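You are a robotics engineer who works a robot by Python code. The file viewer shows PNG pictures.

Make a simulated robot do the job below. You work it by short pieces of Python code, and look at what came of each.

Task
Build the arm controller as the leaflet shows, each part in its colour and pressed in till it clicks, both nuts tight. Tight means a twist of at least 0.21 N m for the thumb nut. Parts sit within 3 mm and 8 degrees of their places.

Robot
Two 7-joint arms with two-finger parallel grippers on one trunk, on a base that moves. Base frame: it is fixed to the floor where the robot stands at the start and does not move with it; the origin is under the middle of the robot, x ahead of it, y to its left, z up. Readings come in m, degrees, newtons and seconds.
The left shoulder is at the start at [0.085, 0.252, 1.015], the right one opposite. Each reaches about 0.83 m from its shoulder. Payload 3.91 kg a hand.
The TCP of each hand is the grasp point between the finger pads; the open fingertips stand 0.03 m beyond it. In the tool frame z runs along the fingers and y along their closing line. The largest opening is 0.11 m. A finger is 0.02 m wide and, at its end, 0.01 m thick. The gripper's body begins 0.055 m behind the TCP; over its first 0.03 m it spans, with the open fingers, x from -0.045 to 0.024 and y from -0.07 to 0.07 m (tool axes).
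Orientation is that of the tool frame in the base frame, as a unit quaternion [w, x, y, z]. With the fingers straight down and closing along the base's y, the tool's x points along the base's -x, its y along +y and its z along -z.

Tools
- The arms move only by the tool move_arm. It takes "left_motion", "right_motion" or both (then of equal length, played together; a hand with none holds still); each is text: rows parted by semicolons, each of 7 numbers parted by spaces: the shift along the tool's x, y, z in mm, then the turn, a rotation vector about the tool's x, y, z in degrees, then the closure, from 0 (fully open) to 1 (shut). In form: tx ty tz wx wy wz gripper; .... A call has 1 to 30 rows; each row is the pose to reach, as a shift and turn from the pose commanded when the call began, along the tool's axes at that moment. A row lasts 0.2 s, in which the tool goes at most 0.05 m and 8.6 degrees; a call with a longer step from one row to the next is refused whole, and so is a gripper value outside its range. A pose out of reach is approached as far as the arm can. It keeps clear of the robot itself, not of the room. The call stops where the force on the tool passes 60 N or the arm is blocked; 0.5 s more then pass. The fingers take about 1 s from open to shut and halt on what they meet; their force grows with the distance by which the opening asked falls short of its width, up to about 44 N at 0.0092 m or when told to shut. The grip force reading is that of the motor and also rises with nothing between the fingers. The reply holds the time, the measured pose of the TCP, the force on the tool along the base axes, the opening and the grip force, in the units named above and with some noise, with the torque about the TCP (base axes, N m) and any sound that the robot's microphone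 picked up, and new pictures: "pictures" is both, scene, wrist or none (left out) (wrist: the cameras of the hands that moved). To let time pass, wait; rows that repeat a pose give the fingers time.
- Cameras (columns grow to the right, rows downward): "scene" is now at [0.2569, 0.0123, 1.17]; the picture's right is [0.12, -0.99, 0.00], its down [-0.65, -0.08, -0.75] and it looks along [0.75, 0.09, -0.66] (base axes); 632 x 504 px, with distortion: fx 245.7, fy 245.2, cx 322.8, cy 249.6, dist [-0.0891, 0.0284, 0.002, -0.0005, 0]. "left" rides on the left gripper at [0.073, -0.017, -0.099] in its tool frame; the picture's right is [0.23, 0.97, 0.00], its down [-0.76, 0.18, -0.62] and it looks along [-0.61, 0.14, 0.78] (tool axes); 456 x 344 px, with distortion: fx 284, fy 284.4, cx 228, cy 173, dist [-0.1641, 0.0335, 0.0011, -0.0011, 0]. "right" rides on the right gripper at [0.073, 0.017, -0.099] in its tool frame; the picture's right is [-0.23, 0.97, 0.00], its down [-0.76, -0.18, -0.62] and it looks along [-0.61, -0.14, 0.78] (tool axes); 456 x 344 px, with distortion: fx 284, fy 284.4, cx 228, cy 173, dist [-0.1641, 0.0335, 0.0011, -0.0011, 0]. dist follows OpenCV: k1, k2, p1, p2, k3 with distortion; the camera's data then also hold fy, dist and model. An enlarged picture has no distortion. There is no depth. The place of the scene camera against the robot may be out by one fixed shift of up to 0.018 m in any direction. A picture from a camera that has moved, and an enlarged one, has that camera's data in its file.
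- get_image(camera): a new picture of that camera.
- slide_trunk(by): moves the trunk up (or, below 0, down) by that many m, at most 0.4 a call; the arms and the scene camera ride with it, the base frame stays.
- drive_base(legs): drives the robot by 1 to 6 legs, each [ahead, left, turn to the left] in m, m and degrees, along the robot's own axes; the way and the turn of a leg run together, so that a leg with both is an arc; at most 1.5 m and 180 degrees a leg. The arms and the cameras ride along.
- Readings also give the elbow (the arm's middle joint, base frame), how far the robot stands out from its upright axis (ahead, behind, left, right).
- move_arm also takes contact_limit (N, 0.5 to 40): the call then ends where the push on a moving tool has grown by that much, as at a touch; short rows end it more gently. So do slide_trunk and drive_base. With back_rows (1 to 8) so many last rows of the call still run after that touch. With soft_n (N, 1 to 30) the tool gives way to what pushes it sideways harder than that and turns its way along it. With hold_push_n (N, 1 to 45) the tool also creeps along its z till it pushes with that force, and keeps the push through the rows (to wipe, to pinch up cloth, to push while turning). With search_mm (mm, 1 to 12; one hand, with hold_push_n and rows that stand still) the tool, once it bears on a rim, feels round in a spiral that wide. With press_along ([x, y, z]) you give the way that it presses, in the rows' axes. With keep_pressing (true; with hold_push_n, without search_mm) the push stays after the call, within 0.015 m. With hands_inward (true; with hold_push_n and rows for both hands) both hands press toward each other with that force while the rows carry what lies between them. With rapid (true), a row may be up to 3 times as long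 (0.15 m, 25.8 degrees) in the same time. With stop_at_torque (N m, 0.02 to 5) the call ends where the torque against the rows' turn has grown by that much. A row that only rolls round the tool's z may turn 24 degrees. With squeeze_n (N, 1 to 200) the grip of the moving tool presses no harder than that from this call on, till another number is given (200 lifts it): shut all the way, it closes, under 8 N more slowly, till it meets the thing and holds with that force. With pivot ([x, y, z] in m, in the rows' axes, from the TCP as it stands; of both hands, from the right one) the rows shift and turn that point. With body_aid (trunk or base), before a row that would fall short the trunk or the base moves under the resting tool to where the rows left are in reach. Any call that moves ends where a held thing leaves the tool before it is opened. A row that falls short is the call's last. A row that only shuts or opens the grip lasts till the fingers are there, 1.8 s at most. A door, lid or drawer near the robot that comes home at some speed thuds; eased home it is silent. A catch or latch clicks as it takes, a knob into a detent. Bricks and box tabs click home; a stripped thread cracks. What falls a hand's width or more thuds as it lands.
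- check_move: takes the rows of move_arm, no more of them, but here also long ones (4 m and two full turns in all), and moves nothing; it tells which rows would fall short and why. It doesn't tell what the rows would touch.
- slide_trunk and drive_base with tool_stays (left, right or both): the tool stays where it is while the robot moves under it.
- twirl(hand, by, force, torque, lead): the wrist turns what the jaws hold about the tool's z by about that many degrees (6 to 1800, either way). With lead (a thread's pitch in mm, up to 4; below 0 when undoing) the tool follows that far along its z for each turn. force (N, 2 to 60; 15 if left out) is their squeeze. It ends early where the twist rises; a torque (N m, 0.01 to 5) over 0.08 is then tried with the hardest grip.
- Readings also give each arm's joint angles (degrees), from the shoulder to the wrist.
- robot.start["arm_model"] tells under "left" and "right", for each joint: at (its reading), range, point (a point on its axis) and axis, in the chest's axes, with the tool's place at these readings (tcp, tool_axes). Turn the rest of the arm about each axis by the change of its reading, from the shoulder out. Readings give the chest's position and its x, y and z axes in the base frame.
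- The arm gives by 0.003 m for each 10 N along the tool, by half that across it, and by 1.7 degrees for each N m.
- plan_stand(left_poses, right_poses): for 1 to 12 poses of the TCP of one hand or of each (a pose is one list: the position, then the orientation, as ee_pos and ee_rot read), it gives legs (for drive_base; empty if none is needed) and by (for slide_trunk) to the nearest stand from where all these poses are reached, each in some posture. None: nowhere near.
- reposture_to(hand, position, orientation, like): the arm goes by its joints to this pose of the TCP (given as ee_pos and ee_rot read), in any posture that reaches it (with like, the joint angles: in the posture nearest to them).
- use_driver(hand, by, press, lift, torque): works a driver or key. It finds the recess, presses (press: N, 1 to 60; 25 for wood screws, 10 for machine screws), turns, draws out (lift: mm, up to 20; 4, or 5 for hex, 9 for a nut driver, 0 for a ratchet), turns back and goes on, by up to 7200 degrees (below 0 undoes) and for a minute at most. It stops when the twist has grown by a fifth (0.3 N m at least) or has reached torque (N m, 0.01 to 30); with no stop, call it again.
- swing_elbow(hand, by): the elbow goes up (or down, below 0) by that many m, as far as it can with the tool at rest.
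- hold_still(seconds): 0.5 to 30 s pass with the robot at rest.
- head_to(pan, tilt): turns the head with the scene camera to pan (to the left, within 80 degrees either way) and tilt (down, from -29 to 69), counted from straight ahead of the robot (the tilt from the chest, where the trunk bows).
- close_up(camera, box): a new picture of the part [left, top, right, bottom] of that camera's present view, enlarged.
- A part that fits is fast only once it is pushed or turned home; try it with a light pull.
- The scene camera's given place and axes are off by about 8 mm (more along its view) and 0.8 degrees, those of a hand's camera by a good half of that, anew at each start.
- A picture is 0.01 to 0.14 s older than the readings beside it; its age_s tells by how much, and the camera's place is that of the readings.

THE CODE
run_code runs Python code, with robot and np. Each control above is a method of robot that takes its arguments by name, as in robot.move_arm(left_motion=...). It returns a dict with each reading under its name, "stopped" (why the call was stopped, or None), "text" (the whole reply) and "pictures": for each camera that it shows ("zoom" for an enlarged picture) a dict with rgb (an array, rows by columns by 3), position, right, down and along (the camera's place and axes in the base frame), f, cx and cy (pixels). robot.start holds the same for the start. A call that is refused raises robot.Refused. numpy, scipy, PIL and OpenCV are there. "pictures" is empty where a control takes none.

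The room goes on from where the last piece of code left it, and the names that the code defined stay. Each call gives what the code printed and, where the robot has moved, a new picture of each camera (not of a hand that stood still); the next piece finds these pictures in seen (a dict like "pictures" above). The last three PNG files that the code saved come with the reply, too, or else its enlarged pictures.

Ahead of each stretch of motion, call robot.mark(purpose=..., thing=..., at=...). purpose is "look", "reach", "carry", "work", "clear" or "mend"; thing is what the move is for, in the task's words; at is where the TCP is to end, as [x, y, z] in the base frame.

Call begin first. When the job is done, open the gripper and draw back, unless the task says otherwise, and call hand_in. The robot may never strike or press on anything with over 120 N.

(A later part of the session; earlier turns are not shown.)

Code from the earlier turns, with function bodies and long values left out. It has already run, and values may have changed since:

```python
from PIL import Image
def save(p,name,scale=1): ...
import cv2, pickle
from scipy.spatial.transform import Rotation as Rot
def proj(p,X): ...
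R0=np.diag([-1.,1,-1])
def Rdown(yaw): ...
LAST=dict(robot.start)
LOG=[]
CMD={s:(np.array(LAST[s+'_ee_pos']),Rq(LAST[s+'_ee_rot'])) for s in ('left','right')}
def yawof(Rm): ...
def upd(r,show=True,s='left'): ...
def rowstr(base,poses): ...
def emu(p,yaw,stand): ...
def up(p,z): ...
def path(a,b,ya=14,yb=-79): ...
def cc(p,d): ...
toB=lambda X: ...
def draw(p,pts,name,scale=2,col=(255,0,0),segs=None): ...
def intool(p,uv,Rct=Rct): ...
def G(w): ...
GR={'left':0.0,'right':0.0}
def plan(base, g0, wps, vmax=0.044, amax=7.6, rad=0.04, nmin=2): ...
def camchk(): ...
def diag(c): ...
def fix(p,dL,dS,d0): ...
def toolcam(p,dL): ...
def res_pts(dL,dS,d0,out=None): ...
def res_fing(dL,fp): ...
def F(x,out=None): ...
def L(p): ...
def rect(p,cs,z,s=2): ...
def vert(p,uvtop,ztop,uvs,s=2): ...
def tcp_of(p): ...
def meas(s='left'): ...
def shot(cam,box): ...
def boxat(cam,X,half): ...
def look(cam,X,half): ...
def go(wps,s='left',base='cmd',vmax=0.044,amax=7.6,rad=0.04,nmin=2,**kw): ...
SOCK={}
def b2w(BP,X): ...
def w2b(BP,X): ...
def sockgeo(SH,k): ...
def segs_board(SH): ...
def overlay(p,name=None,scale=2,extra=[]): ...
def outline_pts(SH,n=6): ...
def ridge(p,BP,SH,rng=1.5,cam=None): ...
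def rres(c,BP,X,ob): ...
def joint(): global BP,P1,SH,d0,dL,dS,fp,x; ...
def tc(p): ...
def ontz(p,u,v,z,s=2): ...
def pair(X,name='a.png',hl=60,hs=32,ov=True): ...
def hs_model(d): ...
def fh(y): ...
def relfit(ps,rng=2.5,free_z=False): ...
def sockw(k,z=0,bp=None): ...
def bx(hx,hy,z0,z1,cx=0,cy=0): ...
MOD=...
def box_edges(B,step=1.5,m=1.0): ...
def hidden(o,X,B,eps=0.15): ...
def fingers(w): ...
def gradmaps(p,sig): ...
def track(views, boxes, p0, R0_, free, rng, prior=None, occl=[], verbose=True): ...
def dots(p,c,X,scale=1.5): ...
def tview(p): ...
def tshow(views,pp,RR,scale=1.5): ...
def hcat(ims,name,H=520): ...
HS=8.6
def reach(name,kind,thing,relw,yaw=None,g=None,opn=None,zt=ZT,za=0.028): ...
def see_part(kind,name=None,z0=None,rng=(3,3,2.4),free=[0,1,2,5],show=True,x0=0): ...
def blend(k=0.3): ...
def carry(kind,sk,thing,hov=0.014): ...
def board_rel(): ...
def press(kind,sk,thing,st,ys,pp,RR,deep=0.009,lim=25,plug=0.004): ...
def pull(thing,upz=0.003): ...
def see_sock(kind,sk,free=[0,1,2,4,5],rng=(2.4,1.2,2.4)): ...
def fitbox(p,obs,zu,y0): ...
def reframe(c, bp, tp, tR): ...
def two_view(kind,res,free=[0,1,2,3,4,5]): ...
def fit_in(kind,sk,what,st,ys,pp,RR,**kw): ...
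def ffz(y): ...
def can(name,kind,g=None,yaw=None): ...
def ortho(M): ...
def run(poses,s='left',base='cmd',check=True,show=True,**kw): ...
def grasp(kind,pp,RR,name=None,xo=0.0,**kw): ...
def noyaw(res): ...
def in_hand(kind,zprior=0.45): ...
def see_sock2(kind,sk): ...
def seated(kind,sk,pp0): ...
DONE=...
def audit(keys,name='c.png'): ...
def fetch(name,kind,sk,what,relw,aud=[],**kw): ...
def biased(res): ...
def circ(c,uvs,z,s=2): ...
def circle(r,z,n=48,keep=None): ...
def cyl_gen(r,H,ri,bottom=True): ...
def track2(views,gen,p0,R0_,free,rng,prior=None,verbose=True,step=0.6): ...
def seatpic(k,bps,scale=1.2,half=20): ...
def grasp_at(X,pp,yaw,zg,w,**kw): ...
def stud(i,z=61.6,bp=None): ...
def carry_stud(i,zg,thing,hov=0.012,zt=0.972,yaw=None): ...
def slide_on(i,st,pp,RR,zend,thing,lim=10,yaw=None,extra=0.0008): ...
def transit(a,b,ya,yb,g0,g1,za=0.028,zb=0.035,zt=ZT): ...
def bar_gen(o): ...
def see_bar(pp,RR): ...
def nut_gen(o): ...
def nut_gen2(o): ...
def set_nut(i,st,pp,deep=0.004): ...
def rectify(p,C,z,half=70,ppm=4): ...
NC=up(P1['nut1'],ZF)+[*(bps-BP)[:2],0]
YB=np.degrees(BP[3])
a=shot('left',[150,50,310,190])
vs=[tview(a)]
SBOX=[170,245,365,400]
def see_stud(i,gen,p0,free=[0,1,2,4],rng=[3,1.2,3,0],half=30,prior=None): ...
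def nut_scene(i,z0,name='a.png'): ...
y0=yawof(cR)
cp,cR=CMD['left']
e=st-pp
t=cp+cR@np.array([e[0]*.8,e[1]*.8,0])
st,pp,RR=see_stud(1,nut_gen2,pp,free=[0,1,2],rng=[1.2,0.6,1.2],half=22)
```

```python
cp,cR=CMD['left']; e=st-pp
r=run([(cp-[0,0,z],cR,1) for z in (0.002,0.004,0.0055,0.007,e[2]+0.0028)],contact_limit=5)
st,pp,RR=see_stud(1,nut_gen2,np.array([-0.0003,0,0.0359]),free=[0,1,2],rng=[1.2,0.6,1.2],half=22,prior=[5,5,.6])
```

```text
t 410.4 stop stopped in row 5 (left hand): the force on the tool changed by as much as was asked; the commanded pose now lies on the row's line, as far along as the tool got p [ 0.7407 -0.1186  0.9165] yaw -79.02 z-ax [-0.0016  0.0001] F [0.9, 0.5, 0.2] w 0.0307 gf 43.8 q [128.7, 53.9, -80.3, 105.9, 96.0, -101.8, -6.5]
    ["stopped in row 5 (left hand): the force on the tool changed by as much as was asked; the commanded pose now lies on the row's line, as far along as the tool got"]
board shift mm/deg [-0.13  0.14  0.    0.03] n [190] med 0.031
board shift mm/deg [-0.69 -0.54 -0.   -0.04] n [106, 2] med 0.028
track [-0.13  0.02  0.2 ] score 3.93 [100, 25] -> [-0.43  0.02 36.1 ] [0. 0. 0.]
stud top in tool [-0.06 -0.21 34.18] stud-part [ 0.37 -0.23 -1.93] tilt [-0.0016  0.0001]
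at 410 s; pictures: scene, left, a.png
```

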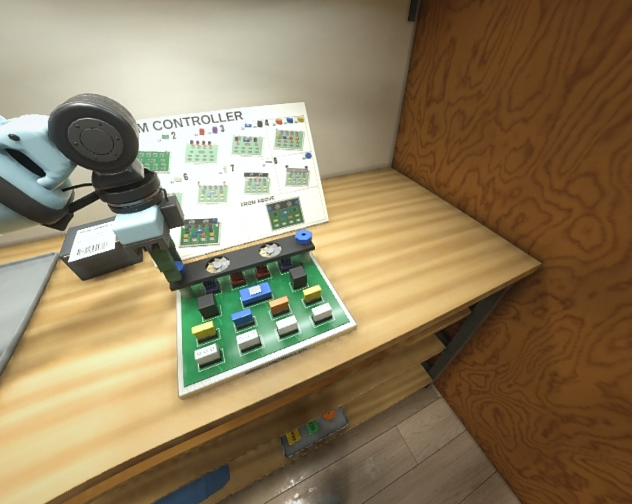

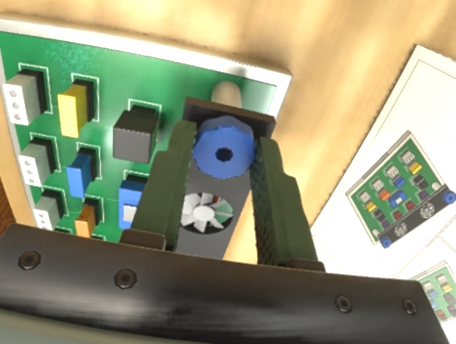

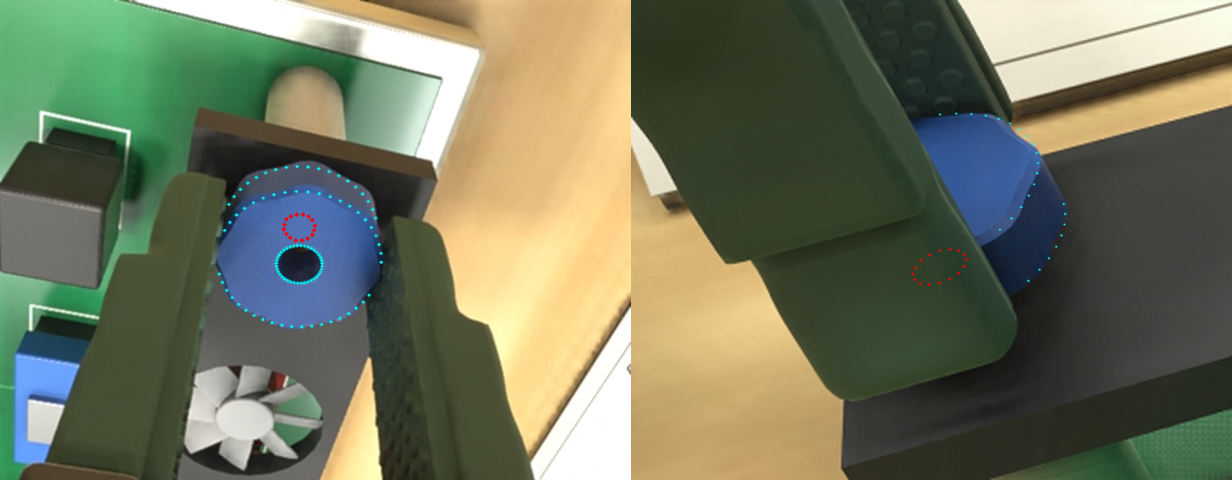

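```python
robot.mark(purpose='work',thing='start the thumb nut on the left stud',at=[float(v) for v in stud(1)+[0,0,0.033]])
rows='; '.join(['0 0 0.6 0 0 0 1']+['0 0 0.8 0 0 %.1f 1'%a_ for a_ in np.arange(15,151,15)])
c=robot.check_move(left_motion=rows)['text']; print(c); assert 'short' not in c
r=upd(robot.move_arm(left_motion=rows,hold_push_n=4,stop_at_torque=0.15)); CMD['left']=meas(); print(r['text'].split('head pan')[1],r['left_moment'],LAST['left_elbow'])
_=nut_scene(1,59)
```

```text
every row is in reach
t 413.0 stop None p [ 0.7399 -0.1172  0.915 ] yaw 130.95 z-ax [ 0.0009 -0.0013] F [0.8, 2.4, 3.9] w 0.0307 gf 44.0 q [121.4, 52.8, -70.8, 106.1, 92.7, -106.5, -156.2]
, tilt: [6.7, 41.0] [0.04, 0.08, 0.01] [0.6244, 0.1536, 1.0176]
board shift mm/deg [-0.11  0.06 -0.03  0.03] n [190] med 0.031
nut underside in board frame [ 65.77 115.73  59.19] score 2.71
at 413 s; pictures: scene, left, a.png
```

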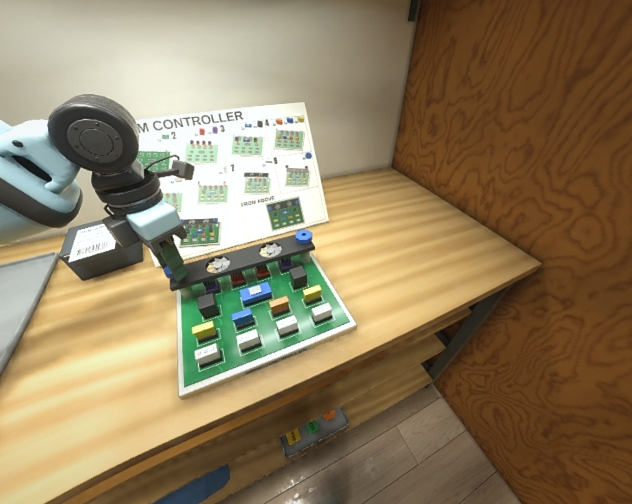

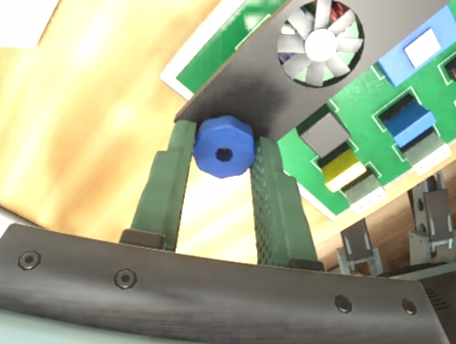

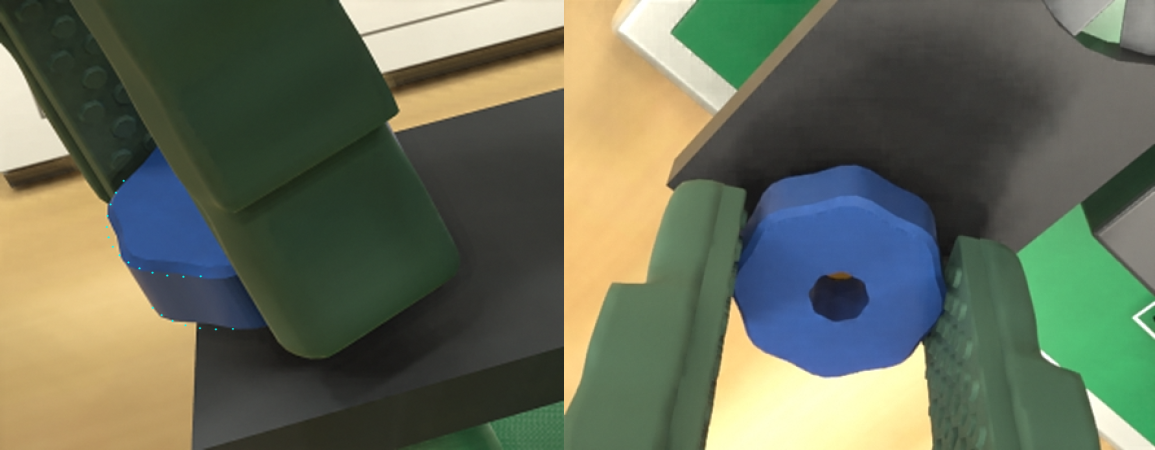

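```python
robot.mark(purpose='work',thing='screw the left thumb nut down',at=[float(v) for v in stud(1,55.2)+[0,0,0.036]])
r=upd(robot.twirl(hand='left',by=1600,force=15,torque=0.3,lead=1.25)); CMD['left']=meas(); print(r['text'].split('head pan')[1],r['left_moment'],LAST['left_elbow'])
_=nut_scene(1,55.5)
```

```text
t 472.3 stop None p [ 0.7402 -0.1181  0.9133] yaw 140.44 z-ax [-0.0002  0.0132] F [-1.0, -0.1, -1.0] w 0.0488 gf 0.0 q [109.8, 49.1, -55.8, 106.2, 86.3, -115.2, -146.6]
, tilt: [6.7, 41.0]
fingers rolled: 890.0
strokes: 6 [0.04, 0.01, 0.01] [0.6276, 0.1401, 0.9762]
board shift mm/deg [-0.16  0.08 -0.01  0.04] n [188] med 0.037
nut underside in board frame [ 65.88 115.11  56.6 ] score 3.11
at 472 s; pictures: scene, left, a.png
```

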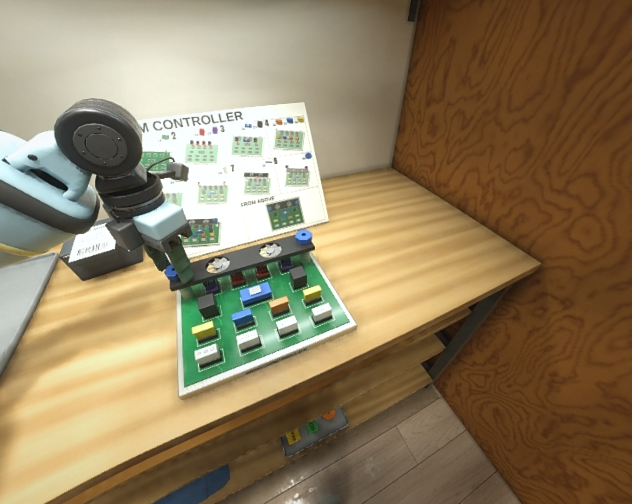

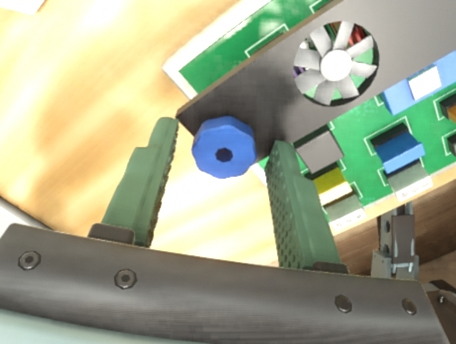

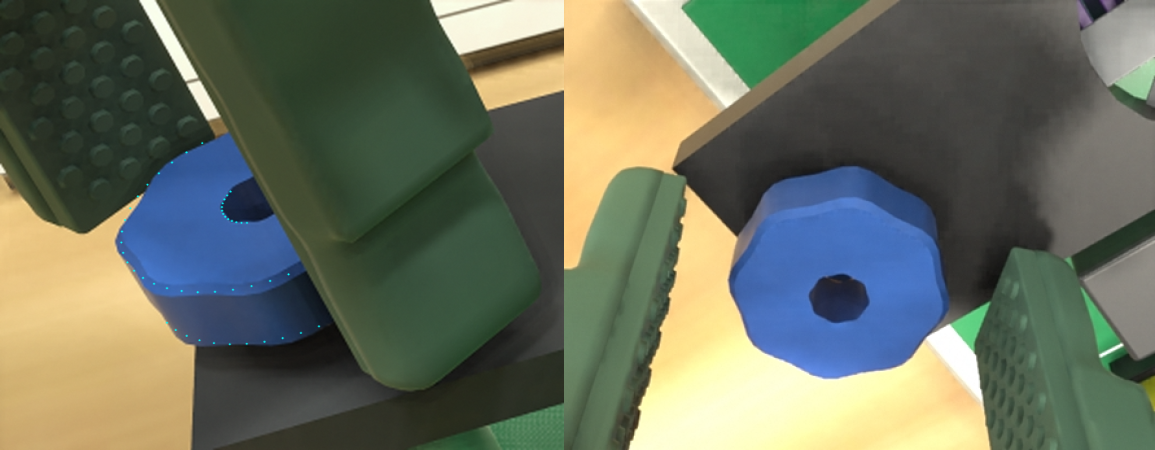

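```python
r=upd(robot.twirl(hand='left',by=720,force=15,torque=0.3,lead=1.25)); CMD['left']=meas(); print(r['text'].split('head pan')[1],r['left_moment'],LAST['left_elbow'])
_=nut_scene(1,55.5)
```

```text
t 518.7 stop the twist at the wrist rose to the torque asked for p [ 0.7406 -0.1164  0.9119] yaw -74.87 z-ax [-0.0019  0.0086] F [-0.5, -0.5, 0.1] w 0.0487 gf 0.0 q [108.4, 48.4, -53.8, 106.0, 85.6, -116.3, -2.2]
, tilt: [6.7, 41.0]
fingers rolled: 420.0
strokes: 5
stopped: the twist at the wrist rose to the torque asked for [-0.04, 0.0, 0.01] [0.6266, 0.1367, 0.9712]
board shift mm/deg [-0.18  0.11 -0.01  0.03] n [192] med 0.038
nut underside in board frame [ 65.96 114.97  54.73] score 2.40
at 519 s; pictures: scene, left, a.png
```

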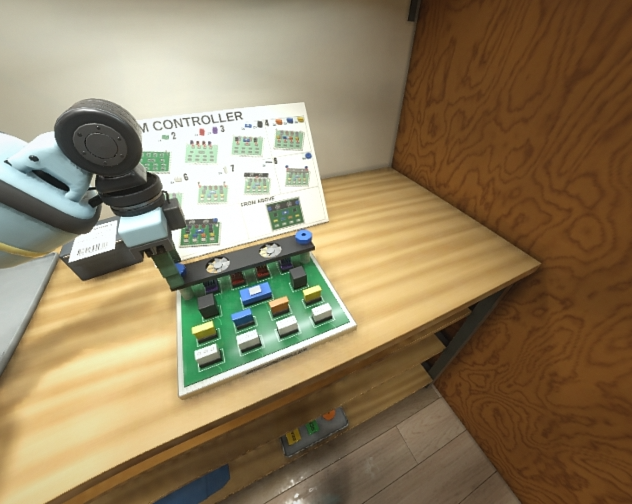

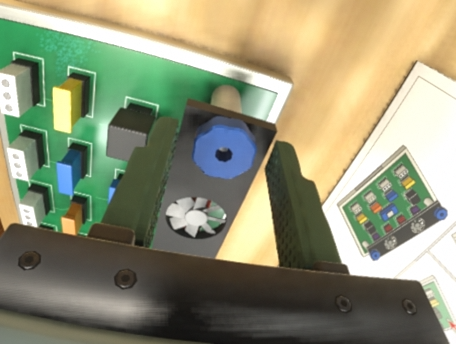

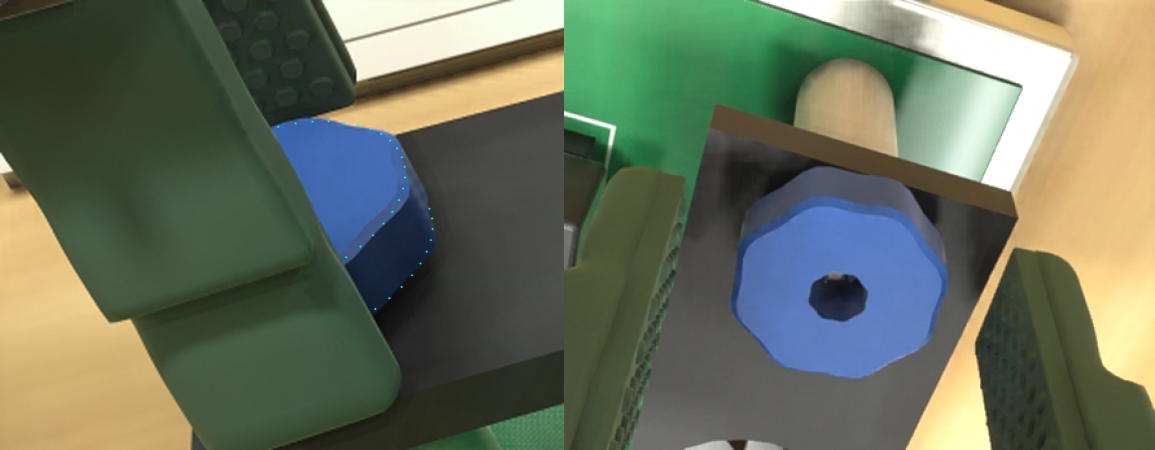

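```python
GR['left']=G(0.0487); cp,cR=meas(); CMD['left']=(cp,cR); y0=yawof(cR)
end=np.array([0.64,0.08,0.99])
robot.mark(purpose='clear',thing='draw back from the finished controller',at=[float(v) for v in end])
r=go([(up(cp,0.95),cR,G(.05)),(up(cp+[-0.015,0.03,0],0.98),Rdown(y0),G(.07)),(end,Rdown(-65),0)],vmax=0.035)
bps=relfit([shot('scene',SBOX)])
print('board vs start', (bps[:2]-[0.6974,-0.2444])*1000, np.degrees(bps[3])-11.28)
for i in (1,2): _=nut_scene(i,55.3,'t.png')
save(shot('scene',[155,215,375,405]),'a.png',2)
fl=shot('left',[0,0,456,260]); save(fl,'b.png',2)
```

```text
t 521.2 stop None p [0.6369 0.0786 0.9908] yaw -64.87 z-ax [ 0.0026 -0.0053] F [0.1, 0.5, -0.3] w 0.1077 gf 0.0 q [131.6, 88.9, -65.9, 123.8, 108.8, -115.2, -6.0]
board shift mm/deg [-0.19  0.07 -0.04  0.03] n [181] med 0.031
board vs start [0.4385 0.9275] -0.35618994357547074
board shift mm/deg [-0.19  0.08 -0.04  0.03] n [182] med 0.032
nut underside in board frame [ 65.83 115.05  55.28] score 3.51
board shift mm/deg [-0.19  0.07 -0.04  0.03] n [182] med 0.032
nut underside in board frame [  65.74 -115.18   55.21] score 3.73
at 521 s; pictures: scene, left, t.png, a.png, b.png
```

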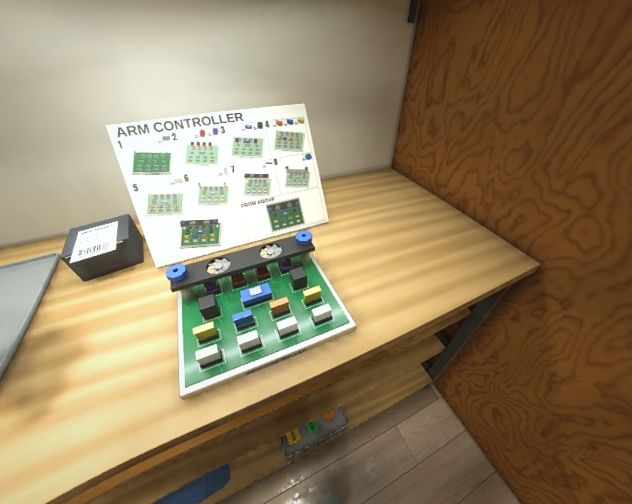

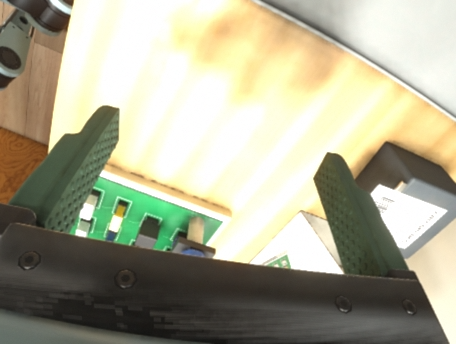

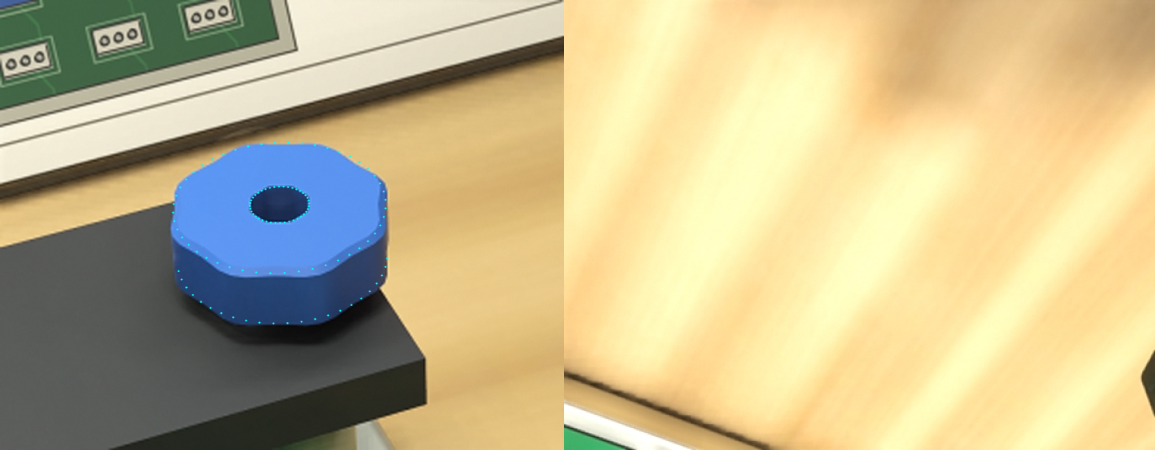

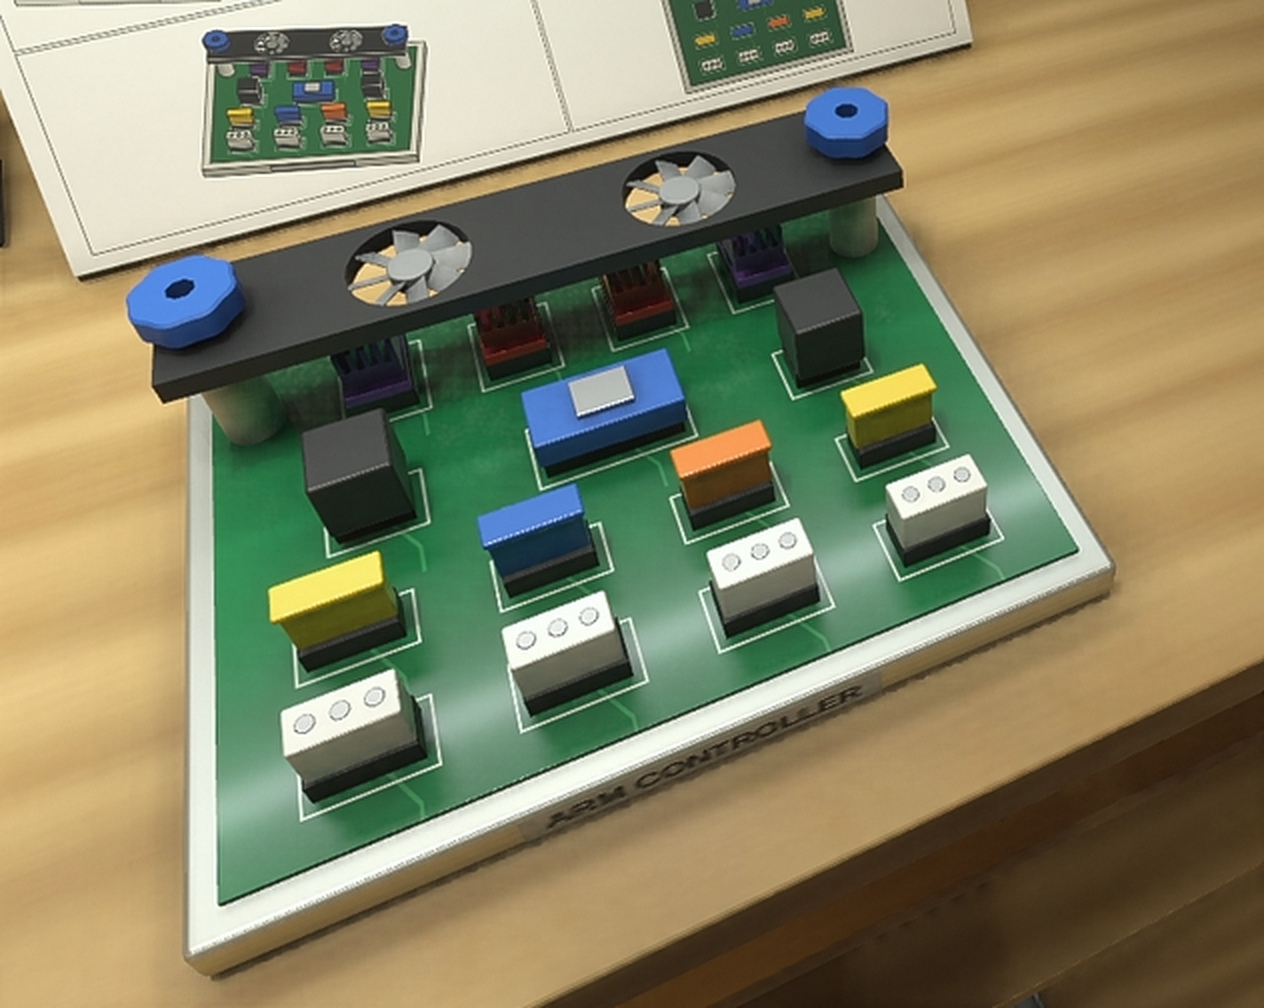

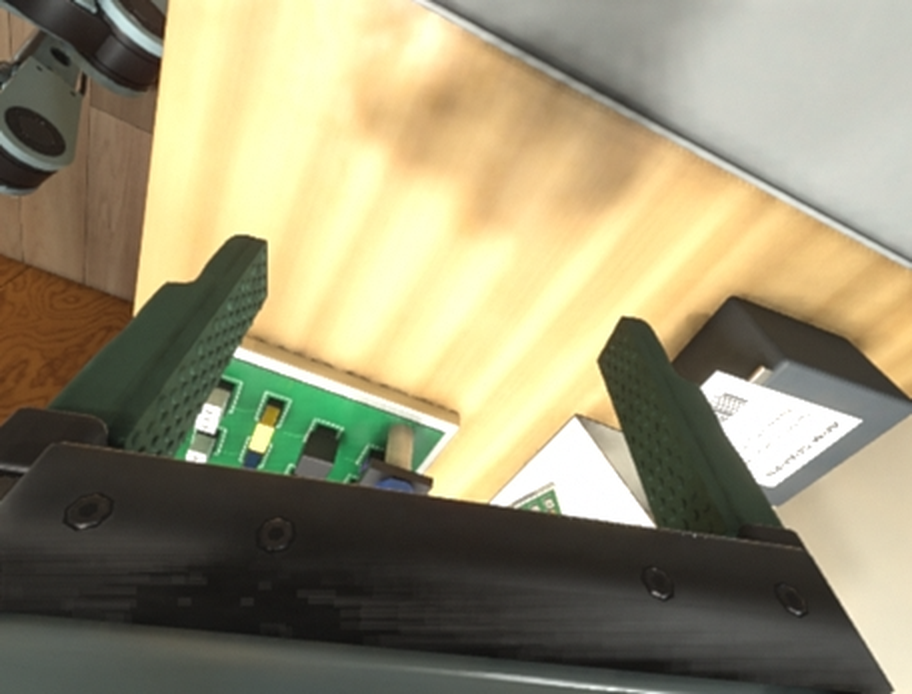

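```python
bps=relfit([shot('scene',SBOX)]); ims=[]
for k in sorted(DONE):
    b=look('scene',sockw(k,16),19); vs=[(b,L(b),(np.array([0,0,5.]),np.eye(3)),0.1)]; S=sockw(k,HS,bps); Rp=Rdown(np.degrees(bps[3])-90)
    bar=[np.array([[-130,-25,-46.5],[130,25,-38.]])+[-SOCK[k][2],0,0]] if k[0]=='A' else []
    pp,RR=track(vs,MOD[DONE[k]],S,Rp,[0,1,2,5],[0,0,3,0],prior=[.5,.15,5,3],occl=bar,verbose=False)
    print(k,DONE[k],np.round(Rp.T@(pp-S)*1000,1),'yaw %.1f'%np.degrees(Rot.from_matrix(Rp.T@RR).as_rotvec()[2]))
    ims.append(cv2.resize(seatpic(k,bps,1,19),(380,303),interpolation=cv2.INTER_AREA))
ims.append(np.zeros_like(ims[0])); Image.fromarray(np.vstack([np.hstack(ims[i:i+4]) for i in range(0,16,4)])).save('a.png')
print([ (l['clock'],[x for x in l['text'].split('\n') if 'heard' in x]) for l in LOG if 'heard' in l['text']])
```

```text
board shift mm/deg [-0.19  0.08 -0.04  0.03] n [182] med 0.032
A1 sink [ 0.1  0.  -0.4] yaw -0.3
A2 sink [-0.4 -0.  -0.5] yaw 1.6
A3 sink [-0.1  0.  -0.5] yaw -0.4
A4 sink [-0.2  0.  -0.5] yaw 0.3
B1 relay [-0.7  0.  -0.4] yaw 0.9
B2 chip [-0.4  0.1 -0.3] yaw 0.5
B3 relay [-0.4 -0.  -0.3] yaw -0.6
C1 fuse [-0.1 -0.1 -0.2] yaw -0.3
C2 fuse [ 0.5 -0.1 -0.3] yaw -0.0
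C3 fuse [-0.2 -0.  -0.2] yaw -0.1
C4 fuse [ 0.4 -0.1 -0.3] yaw -0.1
D1 term [-0.4  0.1 -0.1] yaw -0.5
D2 term [ 0.5  0.  -0.2] yaw -0.5
D3 term [-0.5  0.  -0.2] yaw -0.0
D4 term [ 0.5  0.1 -0. ] yaw -0.1
[(17.2, ['heard: snap']), (30.7, ['heard: snap']), (44.1, ['heard: snap']), (58.2, ['heard: snap']), (73.2, ['heard: snap']), (86.2, ['heard: snap']), (101.7, ['heard: snap']), (115.2, ['heard: snap']), (129.7, ['heard: snap']), (143.1, ['heard: snap']), (157.4, ['heard: snap']), (171.3, ['heard: snap']), (185.6, ['heard: snap']), (200.4, ['heard: snap']), (214.6, ['heard: snap'])]
at 521 s; pictures: a.png
```

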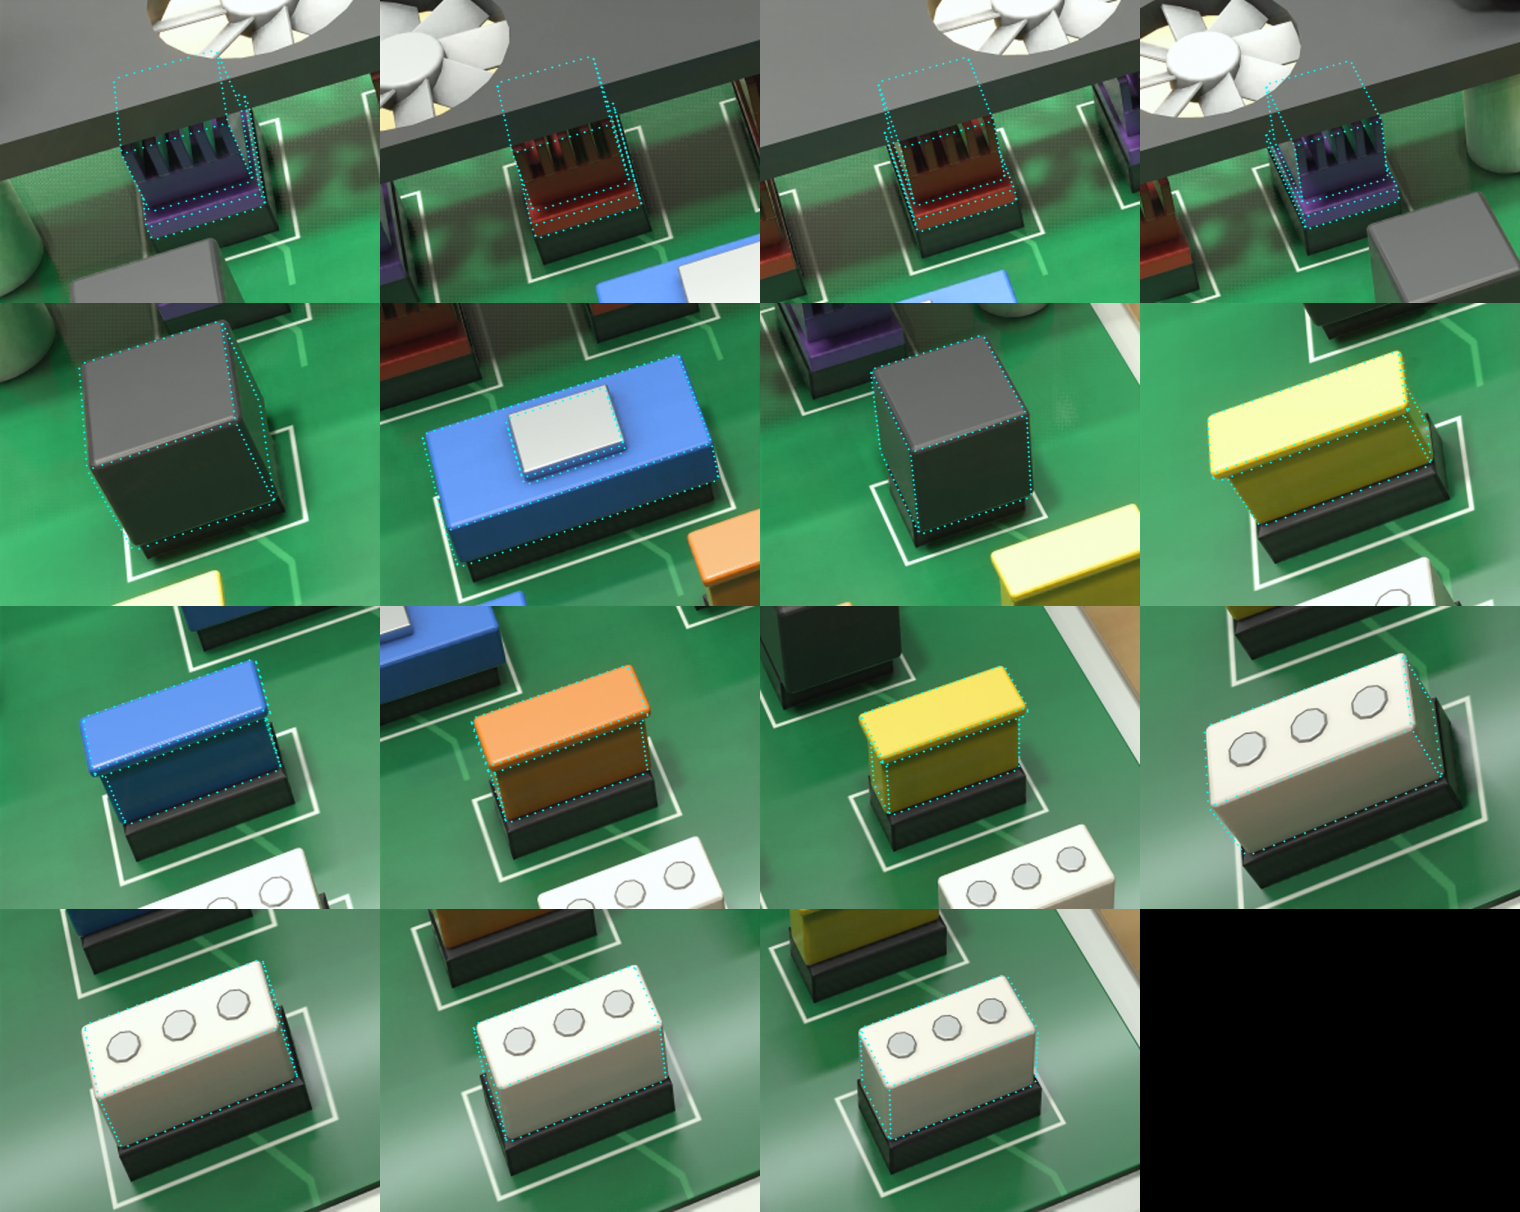

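Request:
hand_in()

```text
Handed in.
```

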